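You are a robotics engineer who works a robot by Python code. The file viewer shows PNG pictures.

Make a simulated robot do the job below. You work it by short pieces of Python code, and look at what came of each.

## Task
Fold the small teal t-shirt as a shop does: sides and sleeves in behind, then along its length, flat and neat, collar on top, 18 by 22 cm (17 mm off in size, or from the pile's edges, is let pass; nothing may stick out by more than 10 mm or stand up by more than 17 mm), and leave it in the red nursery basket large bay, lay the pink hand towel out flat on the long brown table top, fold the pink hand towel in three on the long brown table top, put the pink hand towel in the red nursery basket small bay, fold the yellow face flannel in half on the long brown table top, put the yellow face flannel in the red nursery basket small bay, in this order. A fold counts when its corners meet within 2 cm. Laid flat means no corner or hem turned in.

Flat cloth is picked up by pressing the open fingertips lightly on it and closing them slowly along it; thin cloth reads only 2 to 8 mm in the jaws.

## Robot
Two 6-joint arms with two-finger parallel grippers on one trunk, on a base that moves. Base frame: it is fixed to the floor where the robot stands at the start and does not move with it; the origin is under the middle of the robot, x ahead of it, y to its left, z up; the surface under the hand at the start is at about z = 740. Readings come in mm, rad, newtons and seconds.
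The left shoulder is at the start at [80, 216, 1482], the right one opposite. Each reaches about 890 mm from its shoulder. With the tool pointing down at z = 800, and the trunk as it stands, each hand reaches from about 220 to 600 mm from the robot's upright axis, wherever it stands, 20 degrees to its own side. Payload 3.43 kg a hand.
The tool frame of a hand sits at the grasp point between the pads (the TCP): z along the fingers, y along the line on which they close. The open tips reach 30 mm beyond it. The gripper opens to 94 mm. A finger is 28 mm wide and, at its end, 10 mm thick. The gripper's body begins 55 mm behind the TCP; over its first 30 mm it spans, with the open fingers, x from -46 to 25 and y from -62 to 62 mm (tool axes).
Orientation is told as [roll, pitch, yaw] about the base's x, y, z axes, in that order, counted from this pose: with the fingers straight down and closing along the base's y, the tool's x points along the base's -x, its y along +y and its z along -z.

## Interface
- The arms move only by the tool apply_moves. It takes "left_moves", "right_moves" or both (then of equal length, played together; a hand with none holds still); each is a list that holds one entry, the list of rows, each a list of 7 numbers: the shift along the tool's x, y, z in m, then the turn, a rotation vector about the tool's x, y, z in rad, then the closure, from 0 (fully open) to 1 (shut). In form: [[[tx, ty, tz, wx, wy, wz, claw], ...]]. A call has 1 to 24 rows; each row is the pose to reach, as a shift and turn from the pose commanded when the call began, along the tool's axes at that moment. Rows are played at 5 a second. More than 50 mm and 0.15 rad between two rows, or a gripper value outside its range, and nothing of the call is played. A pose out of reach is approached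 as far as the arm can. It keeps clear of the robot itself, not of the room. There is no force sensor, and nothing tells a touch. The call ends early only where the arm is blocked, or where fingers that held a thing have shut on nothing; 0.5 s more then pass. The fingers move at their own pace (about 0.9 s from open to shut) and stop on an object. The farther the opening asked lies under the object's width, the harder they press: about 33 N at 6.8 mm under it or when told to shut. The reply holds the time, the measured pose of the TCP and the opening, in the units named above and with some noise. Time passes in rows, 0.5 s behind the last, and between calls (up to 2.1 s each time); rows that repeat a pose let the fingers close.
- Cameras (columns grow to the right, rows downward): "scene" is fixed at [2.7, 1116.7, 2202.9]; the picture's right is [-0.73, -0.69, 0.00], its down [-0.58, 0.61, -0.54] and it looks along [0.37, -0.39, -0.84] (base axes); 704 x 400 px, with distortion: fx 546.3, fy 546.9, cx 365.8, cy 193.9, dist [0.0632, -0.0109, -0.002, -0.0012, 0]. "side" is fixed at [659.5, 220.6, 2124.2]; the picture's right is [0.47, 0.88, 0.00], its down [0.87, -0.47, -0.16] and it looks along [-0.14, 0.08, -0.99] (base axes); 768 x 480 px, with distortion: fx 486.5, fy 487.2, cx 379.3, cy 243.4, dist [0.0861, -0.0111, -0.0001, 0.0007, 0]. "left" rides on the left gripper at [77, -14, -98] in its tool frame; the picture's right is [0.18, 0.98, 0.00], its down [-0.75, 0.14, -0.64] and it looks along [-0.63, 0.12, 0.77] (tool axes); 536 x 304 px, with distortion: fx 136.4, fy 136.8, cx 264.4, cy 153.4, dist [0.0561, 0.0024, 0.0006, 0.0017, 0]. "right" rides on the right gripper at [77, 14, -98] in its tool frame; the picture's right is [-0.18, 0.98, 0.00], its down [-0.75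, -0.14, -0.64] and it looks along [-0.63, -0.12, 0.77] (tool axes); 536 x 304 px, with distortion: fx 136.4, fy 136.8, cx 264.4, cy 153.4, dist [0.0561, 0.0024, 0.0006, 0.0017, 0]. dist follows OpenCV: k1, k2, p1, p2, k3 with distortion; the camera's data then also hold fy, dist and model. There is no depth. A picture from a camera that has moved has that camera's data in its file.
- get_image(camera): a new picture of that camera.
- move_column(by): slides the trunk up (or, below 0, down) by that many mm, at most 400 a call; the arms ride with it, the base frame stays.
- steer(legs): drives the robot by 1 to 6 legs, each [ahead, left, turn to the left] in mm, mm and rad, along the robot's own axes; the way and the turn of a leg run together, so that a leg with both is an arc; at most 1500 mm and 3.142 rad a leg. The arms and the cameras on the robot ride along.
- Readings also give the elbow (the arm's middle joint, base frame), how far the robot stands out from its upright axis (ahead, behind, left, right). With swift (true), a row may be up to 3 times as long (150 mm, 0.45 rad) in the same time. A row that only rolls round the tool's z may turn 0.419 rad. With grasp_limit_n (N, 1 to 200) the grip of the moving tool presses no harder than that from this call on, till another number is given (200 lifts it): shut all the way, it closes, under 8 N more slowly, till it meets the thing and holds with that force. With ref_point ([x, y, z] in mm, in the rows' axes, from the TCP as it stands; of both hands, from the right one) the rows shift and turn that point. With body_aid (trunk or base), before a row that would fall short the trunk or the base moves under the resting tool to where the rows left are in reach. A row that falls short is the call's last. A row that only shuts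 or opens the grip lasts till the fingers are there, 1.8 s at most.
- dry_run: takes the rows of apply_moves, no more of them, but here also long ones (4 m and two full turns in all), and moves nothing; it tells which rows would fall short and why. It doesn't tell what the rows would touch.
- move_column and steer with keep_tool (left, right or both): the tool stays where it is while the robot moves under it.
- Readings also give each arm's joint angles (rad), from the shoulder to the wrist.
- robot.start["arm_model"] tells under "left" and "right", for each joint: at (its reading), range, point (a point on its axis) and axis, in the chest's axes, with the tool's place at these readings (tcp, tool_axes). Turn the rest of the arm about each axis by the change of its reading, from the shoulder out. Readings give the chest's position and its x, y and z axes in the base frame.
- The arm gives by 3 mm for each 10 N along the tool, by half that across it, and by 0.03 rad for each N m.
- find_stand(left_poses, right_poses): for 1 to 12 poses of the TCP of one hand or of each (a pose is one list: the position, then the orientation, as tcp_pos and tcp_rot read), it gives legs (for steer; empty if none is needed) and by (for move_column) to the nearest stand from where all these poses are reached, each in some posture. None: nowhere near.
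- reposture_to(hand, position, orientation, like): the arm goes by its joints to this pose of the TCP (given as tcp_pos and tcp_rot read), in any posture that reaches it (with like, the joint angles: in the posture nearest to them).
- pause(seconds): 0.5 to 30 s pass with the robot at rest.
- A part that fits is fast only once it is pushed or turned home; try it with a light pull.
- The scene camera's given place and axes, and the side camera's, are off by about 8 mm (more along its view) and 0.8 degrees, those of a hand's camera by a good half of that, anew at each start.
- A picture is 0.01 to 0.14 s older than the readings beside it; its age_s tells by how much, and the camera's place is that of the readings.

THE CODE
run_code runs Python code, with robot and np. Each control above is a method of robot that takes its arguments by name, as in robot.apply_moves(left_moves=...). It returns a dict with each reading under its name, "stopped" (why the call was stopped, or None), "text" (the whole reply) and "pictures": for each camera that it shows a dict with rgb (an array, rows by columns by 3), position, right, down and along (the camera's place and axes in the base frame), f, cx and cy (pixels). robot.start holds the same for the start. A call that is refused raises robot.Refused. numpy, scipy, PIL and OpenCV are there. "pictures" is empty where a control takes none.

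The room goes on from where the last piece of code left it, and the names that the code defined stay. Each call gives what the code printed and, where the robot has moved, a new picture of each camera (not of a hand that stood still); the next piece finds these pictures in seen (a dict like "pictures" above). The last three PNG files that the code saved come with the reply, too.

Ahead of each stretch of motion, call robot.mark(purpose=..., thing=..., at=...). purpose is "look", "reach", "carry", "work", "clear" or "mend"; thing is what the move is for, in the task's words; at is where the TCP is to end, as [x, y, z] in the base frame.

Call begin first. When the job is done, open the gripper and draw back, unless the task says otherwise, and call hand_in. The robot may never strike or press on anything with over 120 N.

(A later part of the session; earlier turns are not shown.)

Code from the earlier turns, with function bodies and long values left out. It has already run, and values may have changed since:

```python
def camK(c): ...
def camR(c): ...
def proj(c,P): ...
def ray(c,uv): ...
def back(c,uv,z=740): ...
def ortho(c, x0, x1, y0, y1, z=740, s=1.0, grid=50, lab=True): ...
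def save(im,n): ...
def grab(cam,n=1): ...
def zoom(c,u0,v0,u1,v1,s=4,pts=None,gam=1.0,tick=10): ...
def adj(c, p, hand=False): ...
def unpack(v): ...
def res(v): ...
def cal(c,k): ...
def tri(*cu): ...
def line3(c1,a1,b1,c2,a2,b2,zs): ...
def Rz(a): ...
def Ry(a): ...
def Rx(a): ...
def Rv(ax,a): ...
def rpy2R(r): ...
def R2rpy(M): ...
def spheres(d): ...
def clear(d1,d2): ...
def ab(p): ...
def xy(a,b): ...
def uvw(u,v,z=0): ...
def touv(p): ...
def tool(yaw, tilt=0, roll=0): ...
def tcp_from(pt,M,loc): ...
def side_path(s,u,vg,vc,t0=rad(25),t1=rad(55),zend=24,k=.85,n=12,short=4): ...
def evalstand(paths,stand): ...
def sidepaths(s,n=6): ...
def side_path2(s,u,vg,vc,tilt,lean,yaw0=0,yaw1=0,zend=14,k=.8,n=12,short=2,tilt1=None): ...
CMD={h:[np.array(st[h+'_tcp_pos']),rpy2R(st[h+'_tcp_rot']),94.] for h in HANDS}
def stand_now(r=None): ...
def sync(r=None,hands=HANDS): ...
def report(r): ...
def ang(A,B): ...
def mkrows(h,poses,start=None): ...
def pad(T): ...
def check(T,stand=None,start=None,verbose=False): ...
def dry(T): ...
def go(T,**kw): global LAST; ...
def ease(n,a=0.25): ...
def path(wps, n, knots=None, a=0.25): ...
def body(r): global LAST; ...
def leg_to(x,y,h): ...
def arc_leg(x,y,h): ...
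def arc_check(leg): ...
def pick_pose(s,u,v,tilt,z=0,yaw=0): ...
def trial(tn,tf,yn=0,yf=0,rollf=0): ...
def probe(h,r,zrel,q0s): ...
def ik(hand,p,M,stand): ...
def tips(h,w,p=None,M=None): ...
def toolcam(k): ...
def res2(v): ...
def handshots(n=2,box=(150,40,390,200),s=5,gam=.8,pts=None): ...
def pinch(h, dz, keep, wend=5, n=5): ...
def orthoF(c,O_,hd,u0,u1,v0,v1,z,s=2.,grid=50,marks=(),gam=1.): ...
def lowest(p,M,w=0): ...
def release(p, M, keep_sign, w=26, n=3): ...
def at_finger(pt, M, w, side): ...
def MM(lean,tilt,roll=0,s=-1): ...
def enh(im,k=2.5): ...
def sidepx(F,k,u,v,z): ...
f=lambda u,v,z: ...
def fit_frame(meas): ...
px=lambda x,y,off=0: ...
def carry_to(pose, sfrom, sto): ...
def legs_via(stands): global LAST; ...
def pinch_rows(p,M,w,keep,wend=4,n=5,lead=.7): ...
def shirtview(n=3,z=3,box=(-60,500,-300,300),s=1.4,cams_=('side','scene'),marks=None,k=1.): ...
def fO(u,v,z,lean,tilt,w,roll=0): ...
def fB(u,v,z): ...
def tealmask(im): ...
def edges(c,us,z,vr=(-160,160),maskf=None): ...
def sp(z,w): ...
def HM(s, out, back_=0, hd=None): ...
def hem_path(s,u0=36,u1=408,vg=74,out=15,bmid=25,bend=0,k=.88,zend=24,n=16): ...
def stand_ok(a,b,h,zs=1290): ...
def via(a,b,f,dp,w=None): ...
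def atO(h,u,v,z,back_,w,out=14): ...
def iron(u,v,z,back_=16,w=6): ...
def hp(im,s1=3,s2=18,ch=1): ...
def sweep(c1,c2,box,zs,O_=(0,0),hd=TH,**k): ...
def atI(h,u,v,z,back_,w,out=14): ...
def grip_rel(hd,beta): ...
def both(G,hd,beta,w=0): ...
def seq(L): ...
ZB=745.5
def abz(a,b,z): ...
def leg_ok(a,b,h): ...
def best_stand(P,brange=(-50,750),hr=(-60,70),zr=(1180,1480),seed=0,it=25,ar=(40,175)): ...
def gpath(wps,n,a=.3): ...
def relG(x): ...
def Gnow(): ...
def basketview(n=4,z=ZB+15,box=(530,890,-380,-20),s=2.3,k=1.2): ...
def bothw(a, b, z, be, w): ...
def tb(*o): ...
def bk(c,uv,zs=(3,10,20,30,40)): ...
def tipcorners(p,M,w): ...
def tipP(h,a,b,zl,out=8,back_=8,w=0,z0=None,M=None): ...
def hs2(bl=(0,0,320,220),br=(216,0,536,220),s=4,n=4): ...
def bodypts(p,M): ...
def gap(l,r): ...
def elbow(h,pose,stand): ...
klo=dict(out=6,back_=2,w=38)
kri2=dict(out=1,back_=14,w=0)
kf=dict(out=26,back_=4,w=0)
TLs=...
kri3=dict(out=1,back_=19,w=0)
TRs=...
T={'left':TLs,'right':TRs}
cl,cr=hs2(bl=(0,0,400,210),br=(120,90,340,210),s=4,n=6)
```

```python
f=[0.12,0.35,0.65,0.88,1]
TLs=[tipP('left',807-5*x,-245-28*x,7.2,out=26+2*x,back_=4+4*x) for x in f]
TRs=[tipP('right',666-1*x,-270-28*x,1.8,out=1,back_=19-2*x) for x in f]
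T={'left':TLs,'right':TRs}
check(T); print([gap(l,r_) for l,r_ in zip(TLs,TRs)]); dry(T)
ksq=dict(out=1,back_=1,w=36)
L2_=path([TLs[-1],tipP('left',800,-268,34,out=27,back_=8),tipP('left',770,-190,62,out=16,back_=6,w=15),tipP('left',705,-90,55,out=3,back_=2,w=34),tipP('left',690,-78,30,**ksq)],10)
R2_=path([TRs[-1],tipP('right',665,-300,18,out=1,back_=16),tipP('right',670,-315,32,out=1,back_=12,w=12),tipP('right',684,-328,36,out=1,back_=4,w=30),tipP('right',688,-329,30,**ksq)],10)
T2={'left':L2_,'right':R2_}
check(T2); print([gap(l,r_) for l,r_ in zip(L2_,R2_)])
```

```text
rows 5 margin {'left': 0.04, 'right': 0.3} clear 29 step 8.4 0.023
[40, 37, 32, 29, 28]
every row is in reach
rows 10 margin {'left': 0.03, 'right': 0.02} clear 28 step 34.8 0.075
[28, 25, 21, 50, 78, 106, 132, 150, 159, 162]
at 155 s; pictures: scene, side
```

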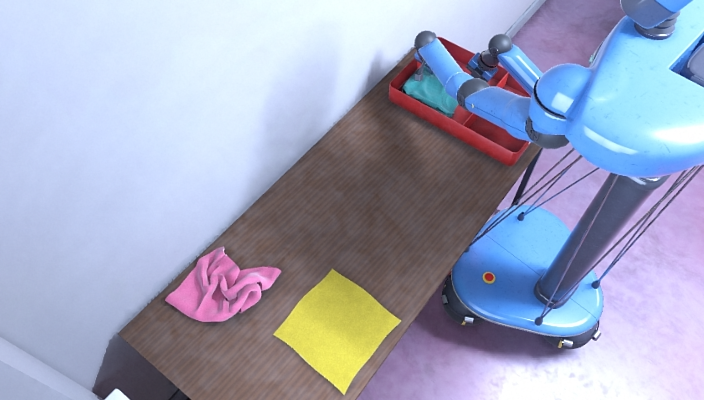

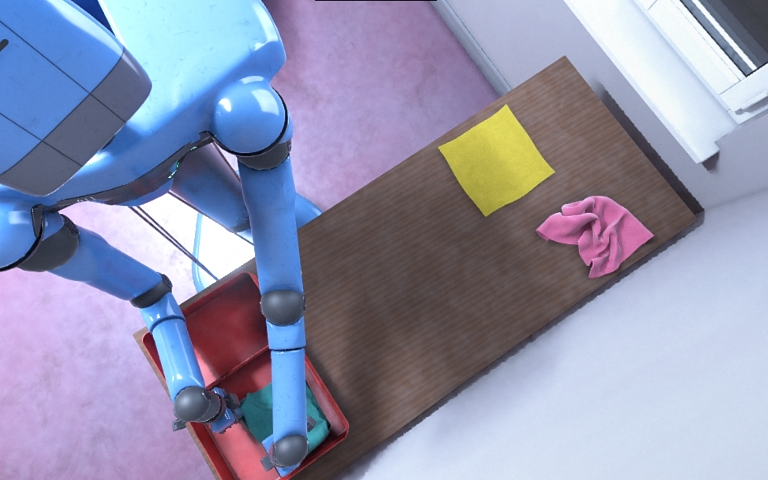

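```python
robot.mark(purpose='mend',thing='small teal t-shirt',at=[float(x) for x in T['right'][-1][0]])
ksq=dict(out=1,back_=3,w=36)
L2_=path([TLs[-1],tipP('left',800,-268,34,out=27,back_=8),tipP('left',770,-190,62,out=16,back_=6,w=15),tipP('left',705,-90,55,out=3,back_=3,w=34),tipP('left',686,-78,28,**ksq)],10)
R2_=path([TRs[-1],tipP('right',665,-300,18,out=1,back_=16),tipP('right',668,-315,32,out=1,back_=13,w=12),tipP('right',680,-328,34,out=1,back_=6,w=30),tipP('right',686,-329,26,**ksq)],10)
T={'left':TLs+L2_,'right':TRs+R2_}
check(T); dry(T)
r=go(T)
cl,cr=hs2(bl=(190,100,410,210),br=(130,100,350,210),s=7,n=6)
basketview(4,ZB+10)
```

```text
rows 15 margin {'left': 0.04, 'right': 0.04} clear 28 step 35.2 0.071
every row is in reach
t 158.1 stopped None stand [ 157.6    -16.8     -0.017 1229.5  ]
  left [688.9  -8.3 805.1] err [ 0.1 -0.  -0.1] [-0.002  0.001  0.005] w 36.0 q [-0.419, 0.407, 0.0, 1.593, -0.012, -1.946, -1.035]
  right [ 713.8 -258.7  803. ] err [-0.3  0.3 -0.2] [-0.004  0.003 -0.003] w 34.5 q [0.044, 0.379, 0.0, 1.632, 0.023, -1.963, -1.721]
at 158 s; pictures: scene, right, left, side, a.png, b.png, c.png
```

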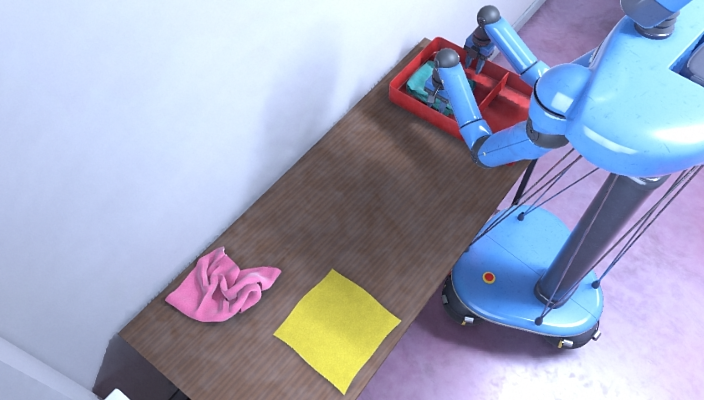

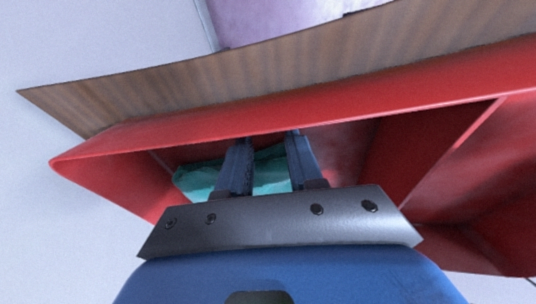

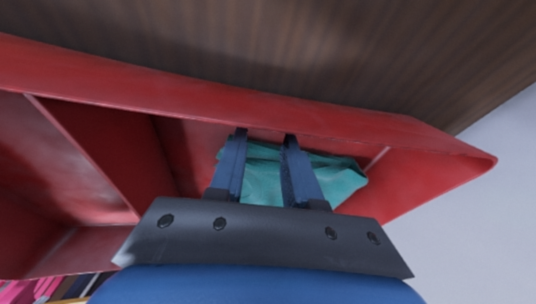

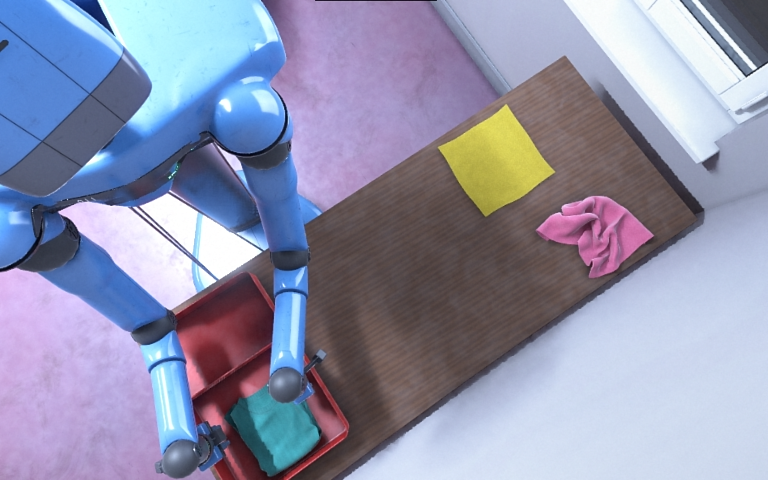

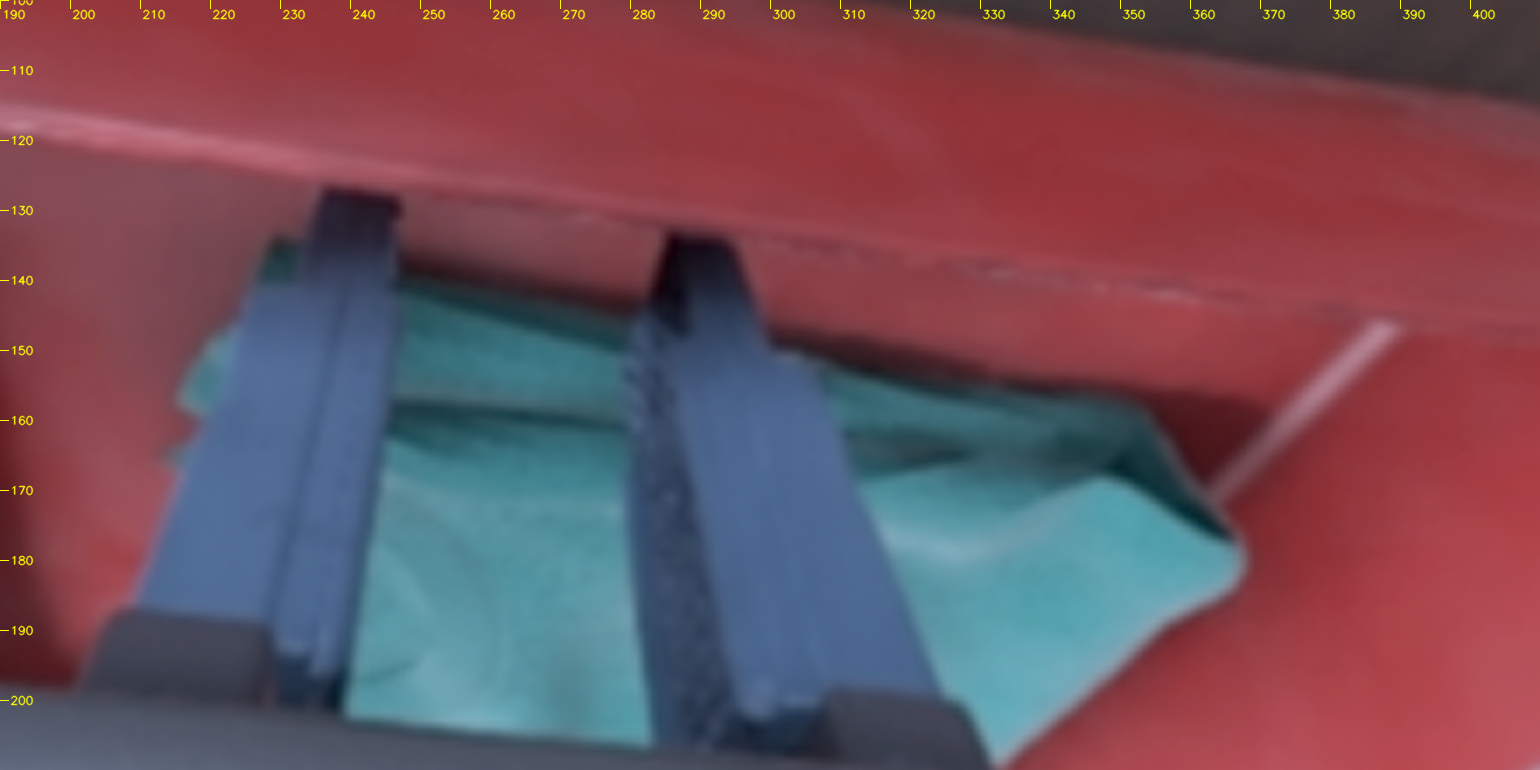

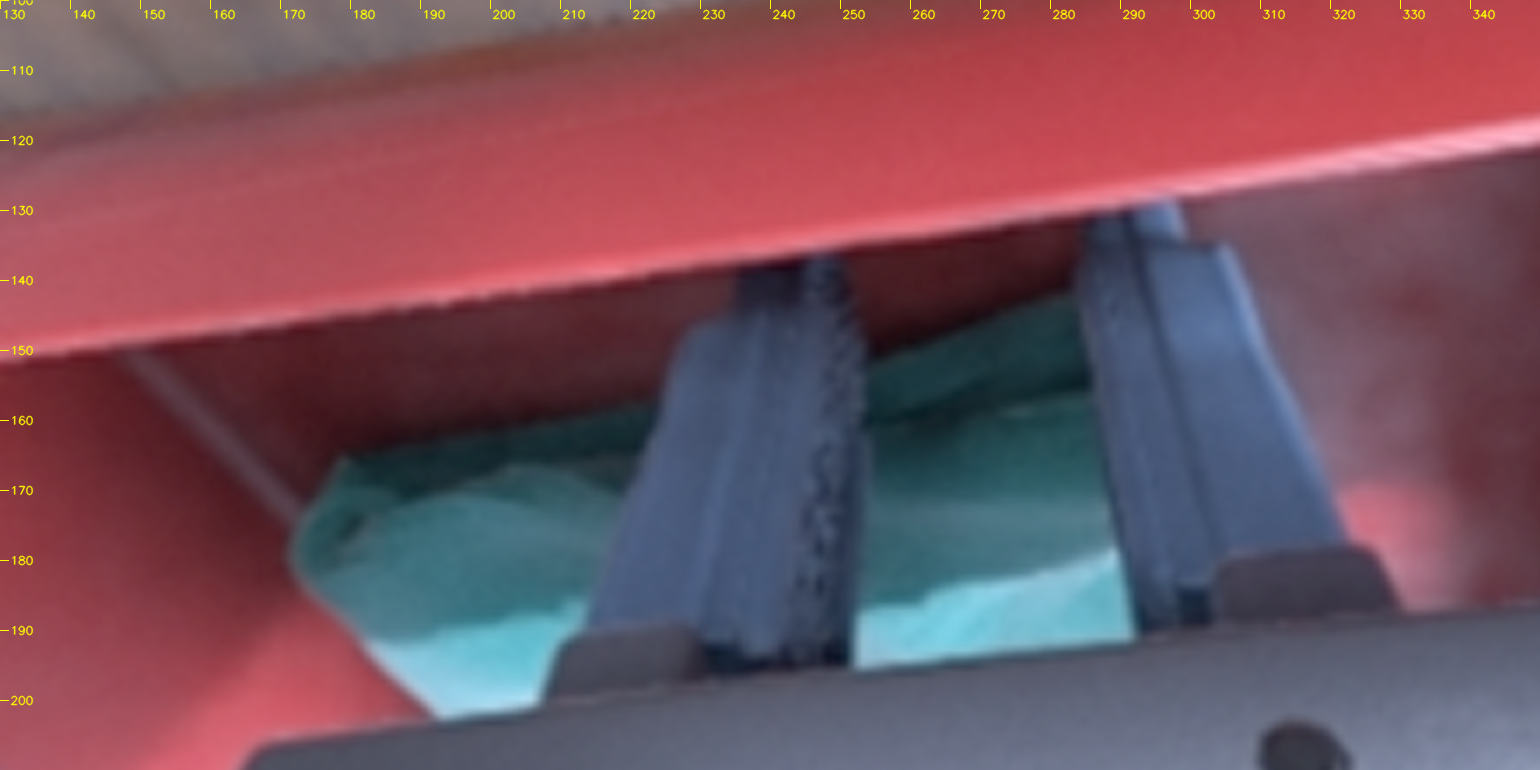

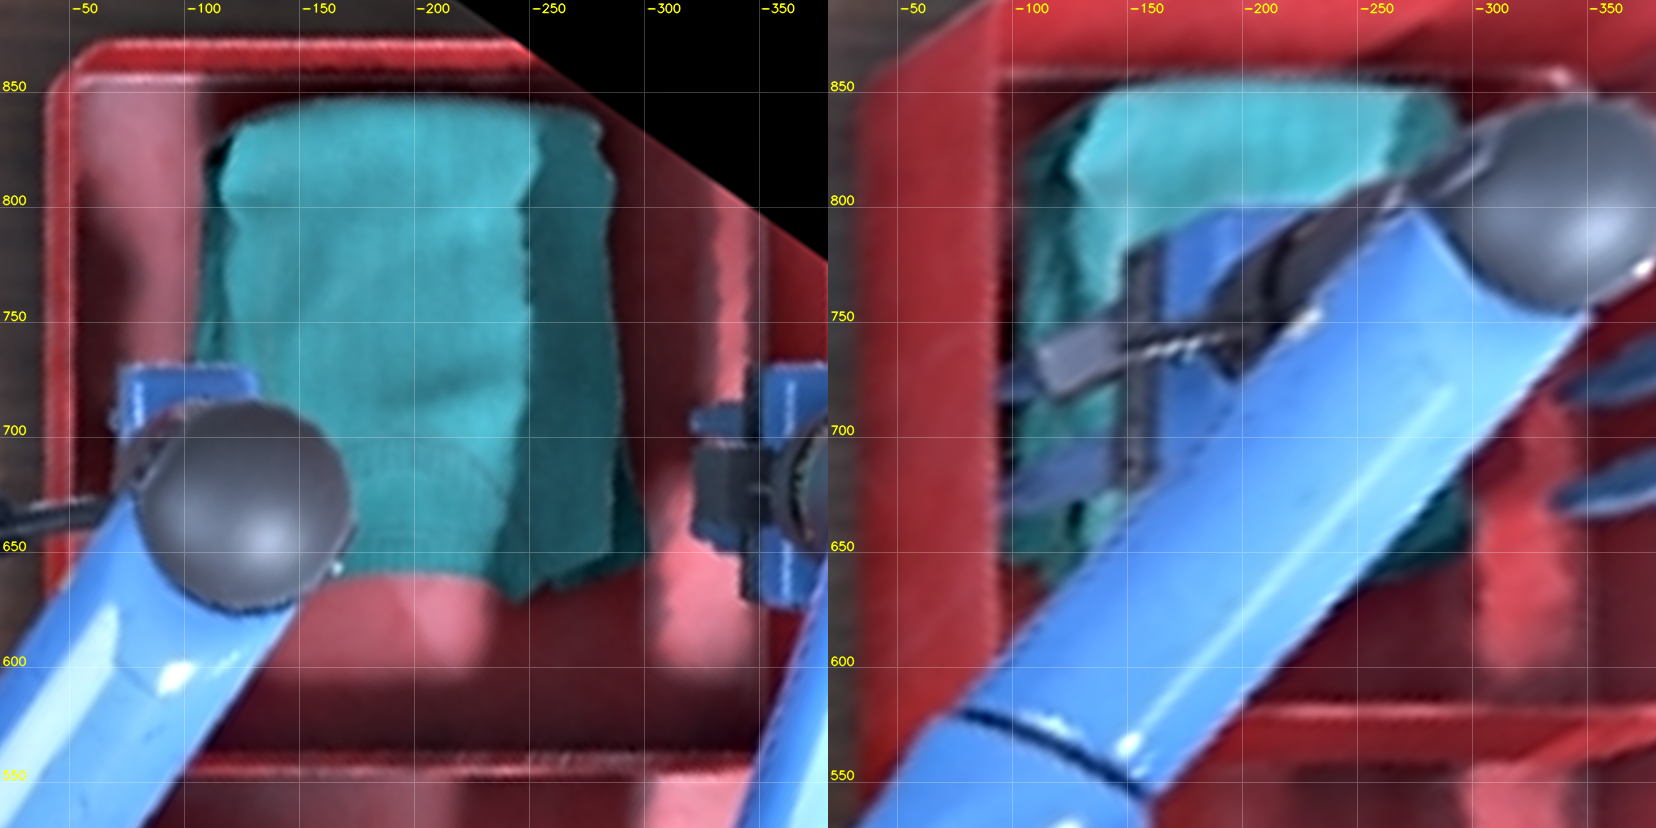

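```python
for uv in [(230,134),(250,139.5),(280,144),(305,149.5),(330,155),(353,158)]: print('Lb',uv,bk(cl,uv,(0,4,8)))
for uv in [(250,162),(275,162),(315,168),(330,167),(347,168)]: print('Lt',uv,bk(cl,uv,(10,15,20)))
print('Lflap',bk(cl,(215.5,157),(3,8)),'tip',bk(cl,(213.5,166),(3,)))
for uv in [(283,142),(270,146),(255,152),(222,157.5),(200,162),(179,165)]: print('Rb',uv,bk(cr,uv,(0,4,8)))
for uv in [(284,156),(258,161),(215,165),(200,167),(185,172)]: print('Rt',uv,bk(cr,uv,(10,15,20)))
```

```text
Lb (230, 134) [(0, ([648, -97],)), (4, ([648, -94],)), (8, ([649, -92],))]
Lb (250, 139.5) [(0, ([673, -102],)), (4, ([673, -99],)), (8, ([673, -96],))]
Lb (280, 144) [(0, ([714, -103],)), (4, ([713, -100],)), (8, ([711, -97],))]
Lb (305, 149.5) [(0, ([751, -107],)), (4, ([749, -104],)), (8, ([747, -101],))]
Lb (330, 155) [(0, ([792, -111],)), (4, ([788, -108],)), (8, ([785, -105],))]
Lb (353, 158) [(0, ([829, -112],)), (4, ([825, -109],)), (8, ([820, -105],))]
Lt (250, 162) [(10, ([677, -132],)), (15, ([677, -127],)), (20, ([676, -122],))]
Lt (275, 162) [(10, ([712, -127],)), (15, ([710, -123],)), (20, ([708, -118],))]
Lt (315, 168) [(10, ([774, -131],)), (15, ([770, -126],)), (20, ([766, -121],))]
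Lt (330, 167) [(10, ([795, -126],)), (15, ([790, -121],)), (20, ([786, -116],))]
Lt (347, 168) [(10, ([821, -124],)), (15, ([816, -119],)), (20, ([810, -115],))]
Lflap [(3, ([629, -136],)), (8, ([631, -131],))] tip [(3, ([626, -155],))]
Rb (283, 142) [(0, ([671, -297],)), (4, ([671, -300],)), (8, ([670, -303],))]
Rb (270, 146) [(0, ([689, -293],)), (4, ([688, -296],)), (8, ([688, -299],))]
Rb (255, 152) [(0, ([712, -285],)), (4, ([711, -289],)), (8, ([710, -292],))]
Rb (222, 157.5) [(0, ([765, -282],)), (4, ([762, -286],)), (8, ([759, -289],))]
Rb (200, 162) [(0, ([803, -278],)), (4, ([799, -282],)), (8, ([796, -285],))]
Rb (179, 165) [(0, ([840, -277],)), (4, ([835, -280],)), (8, ([831, -284],))]
Rt (284, 156) [(10, ([671, -281],)), (15, ([671, -285],)), (20, ([671, -290],))]
Rt (258, 161) [(10, ([709, -277],)), (15, ([707, -281],)), (20, ([706, -286],))]
Rt (215, 165) [(10, ([775, -278],)), (15, ([771, -282],)), (20, ([767, -287],))]
Rt (200, 167) [(10, ([799, -277],)), (15, ([794, -282],)), (20, ([790, -286],))]
Rt (185, 172) [(10, ([829, -270],)), (15, ([823, -275],)), (20, ([817, -280],))]
at 158 s; pictures: none, as the robot has not moved
```

```python
ksq=dict(out=0,back_=2,w=32)
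zz=[14,4,1.3,1.3,1.3,1.3,1.3,1.3]; ff=[0,0,0.08,0.28,0.52,0.76,0.93,1]
TLs=[tipP('left',682,-77-24*x,z_,**ksq) for x,z_ in zip(ff,zz)]
TRs=[tipP('right',682,-324+25*x,z_,**ksq) for x,z_ in zip(ff,zz)]
T={'left':TLs,'right':TRs}
check(T); dry(T)
robot.mark(purpose='mend',thing='small teal t-shirt',at=[float(x) for x in T['right'][-1][0]])
r=go(T)
cl,cr=hs2(bl=(190,100,410,210),br=(130,100,350,210),s=7,n=6)
basketview(4,ZB+10)
```

```text
rows 8 margin {'left': 0.08, 'right': 0.07} clear 52 step 15.2 0.025
every row is in reach
t 160.1 stopped None stand [ 157.6    -16.8     -0.017 1229.5  ]
  left [687.  -32.1 776.9] err [-0.7 -0.1 -0.8] [0.003 0.    0.004] w 32.1 q [-0.468, 0.426, 0.0, 1.473, -0.023, -1.871, -0.99]
  right [ 707.  -228.8  777.5] err [-0.6  0.2 -0.2] [ 0.003  0.    -0.003] w 31.5 q [-0.024, 0.344, 0.0, 1.6, 0.007, -1.911, -1.658]
at 160 s; pictures: scene, right, left, side, a.png, b.png, c.png
```

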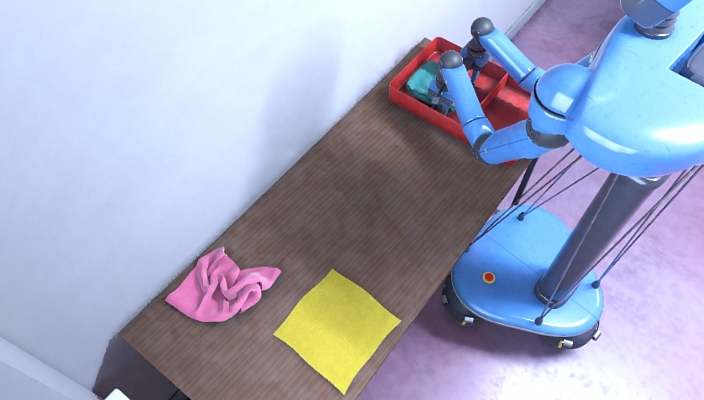

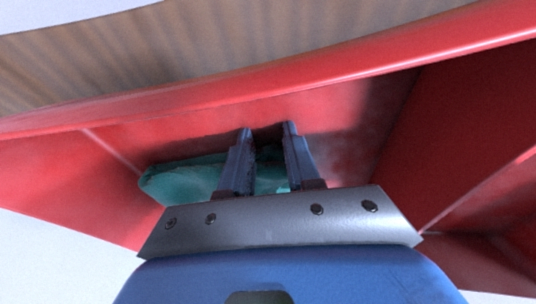

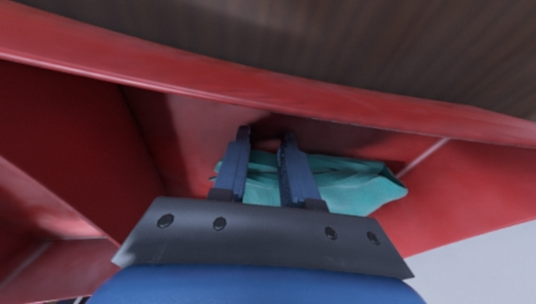

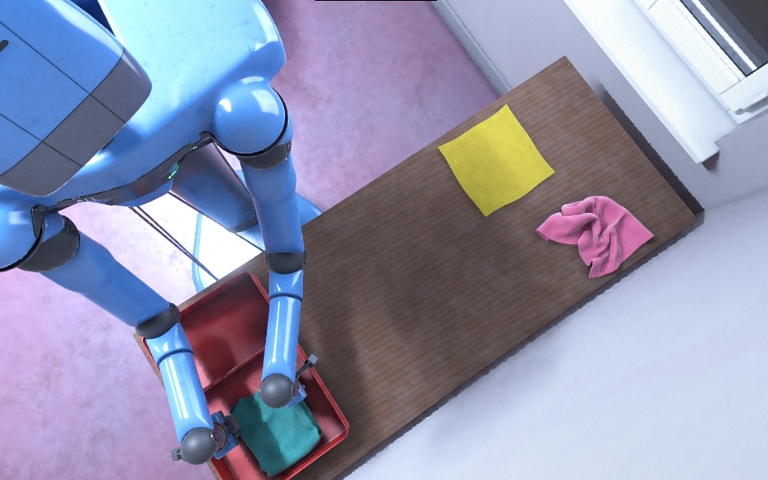

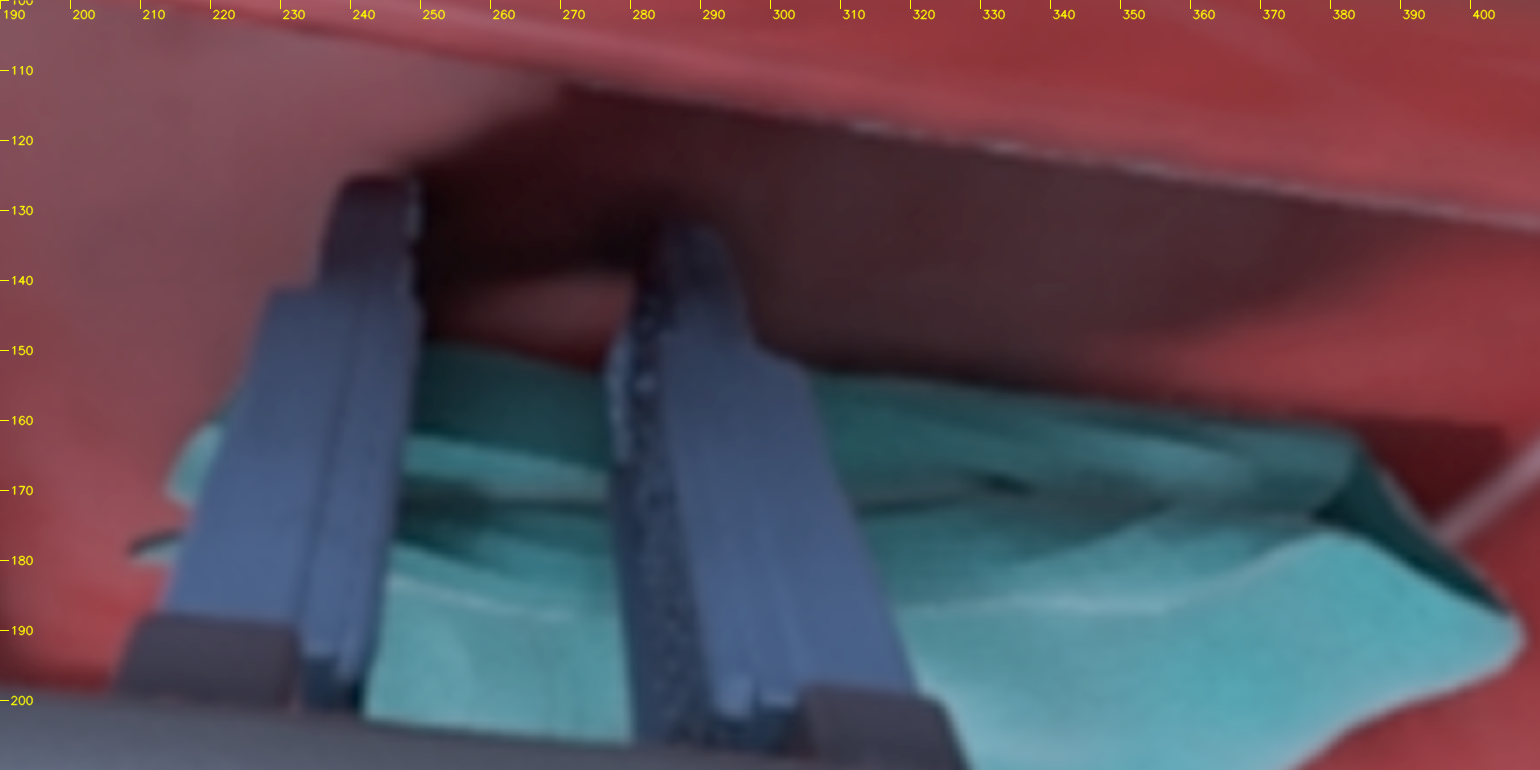

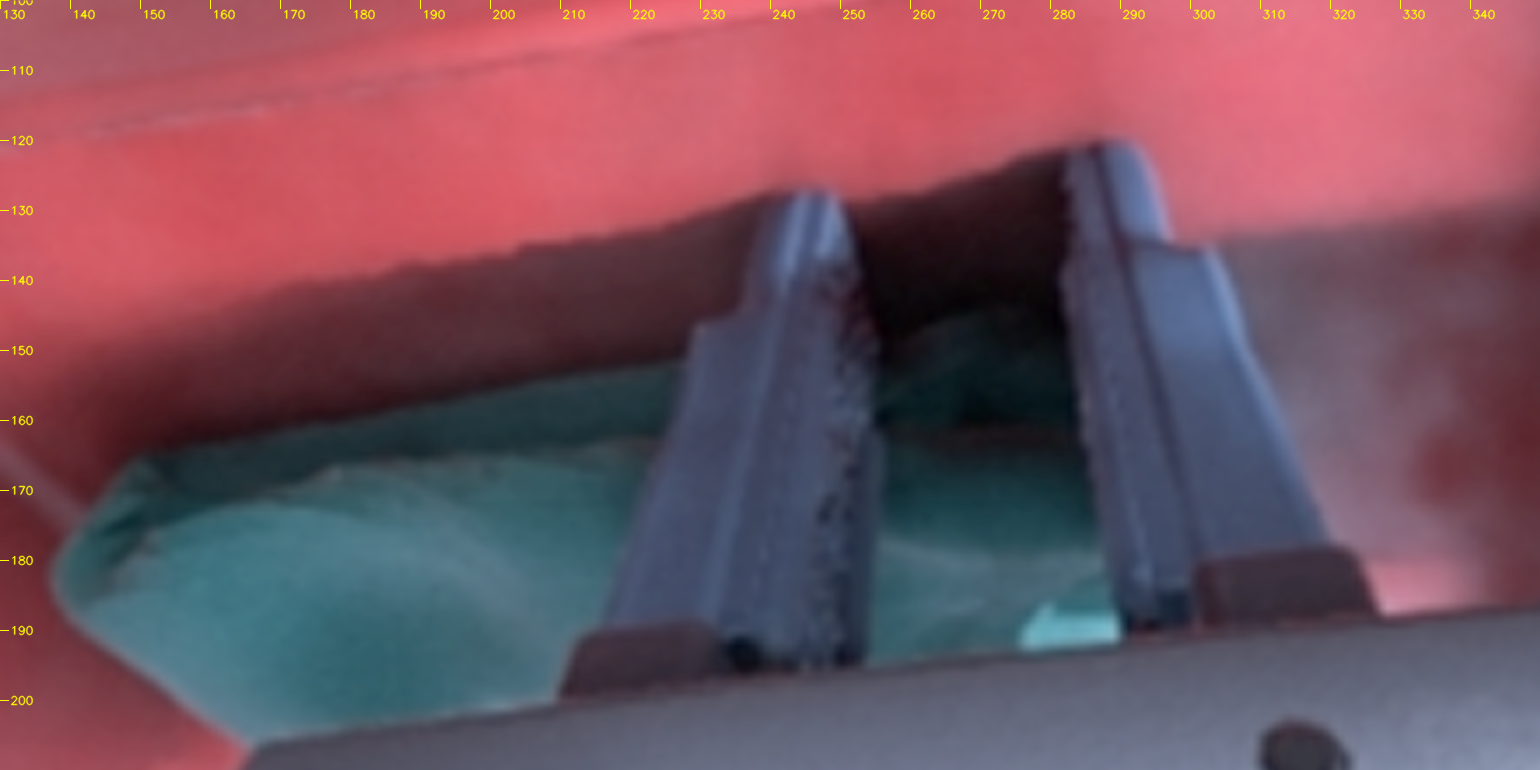

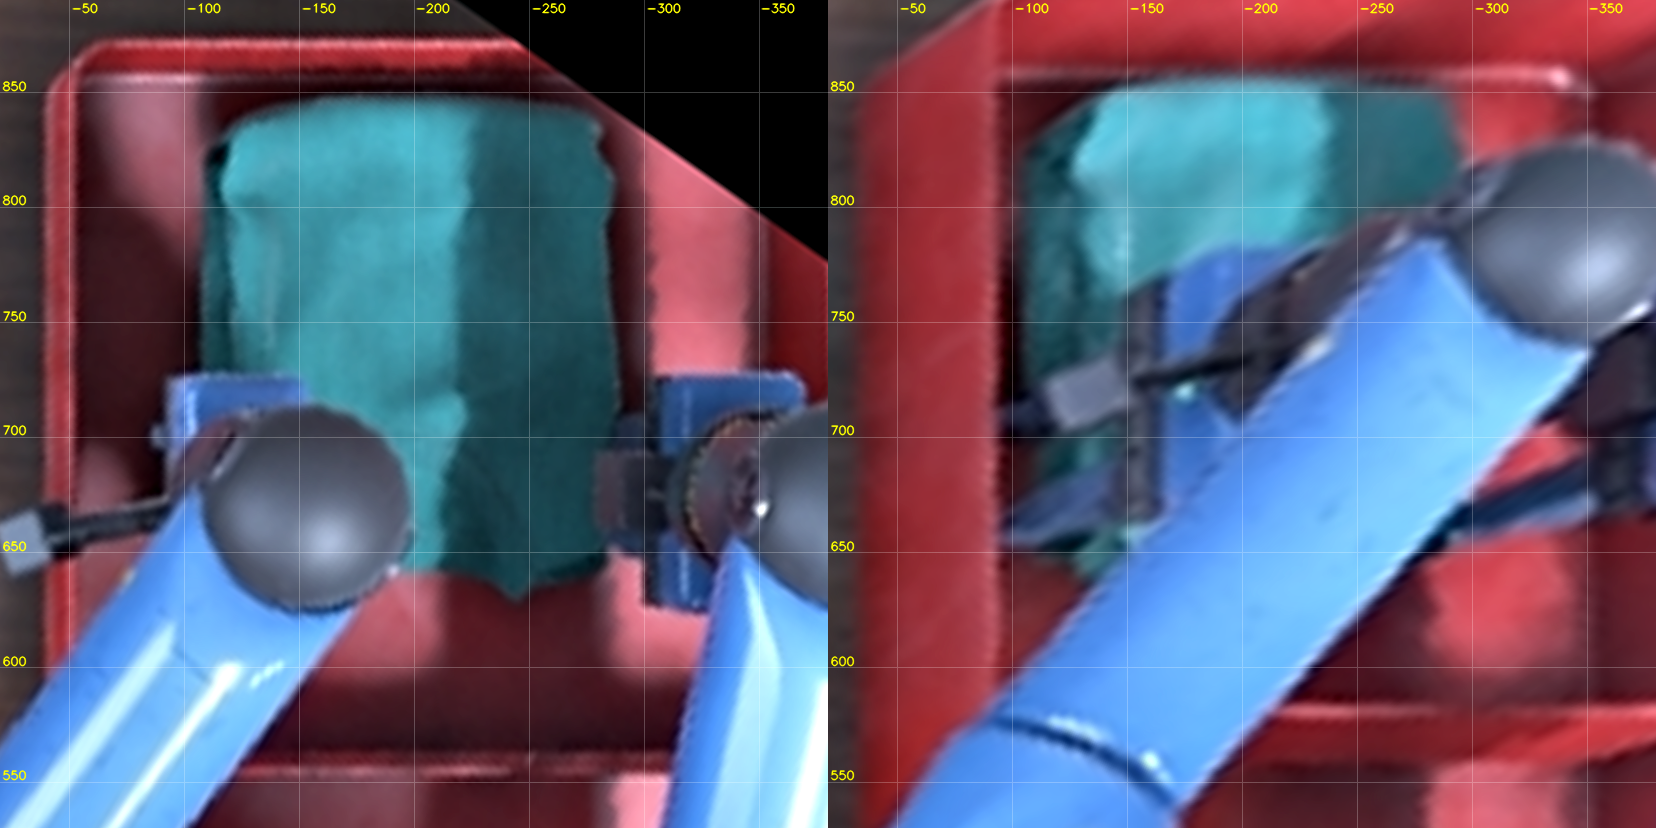

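```python
kv=dict(out=14,back_=12,w=0)
TLs=path([tuple(CMD['left']),tipP('left',682,-90,6,**ksq),tipP('left',690,-84,45,out=2,back_=5,w=25),tipP('left',735,-70,100,**kv)],7)
TRs=path([tuple(CMD['right']),tipP('right',682,-310,6,**ksq),tipP('right',690,-314,45,out=2,back_=6,w=25),tipP('right',735,-310,95,**kv)],7)
T={'left':TLs,'right':TRs}
check(T); dry(T)
robot.mark(purpose='clear',thing='small teal t-shirt',at=[float(x) for x in T['right'][-1][0]])
r=go(T)
cl,cr=hs2(bl=(160,90,330,185),br=(200,60,390,180),s=9,n=8)
basketview(5,ZB+10)
```

```text
rows 7 margin {'left': 0.05, 'right': 0.01} clear 74 step 23.2 0.067
every row is in reach
t 162.0 stopped None stand [ 157.7    -16.7     -0.017 1229.5  ]
  left [731.8  11.  879. ] err [ 0.2  0.1 -0.4] [0.003 0.001 0.002] w 0.0 q [-0.291, 0.44, 0.0, 1.758, 0.148, -1.909, -1.117]
  right [ 756.8 -241.9  874.3] err [-0.4  0.5 -0.1] [-0.003  0.002 -0.002] w 0.0 q [0.106, 0.494, 0.0, 1.651, 0.305, -1.981, -1.674]
at 162 s; pictures: scene, right, left, side, a.png, b.png, c.png
```

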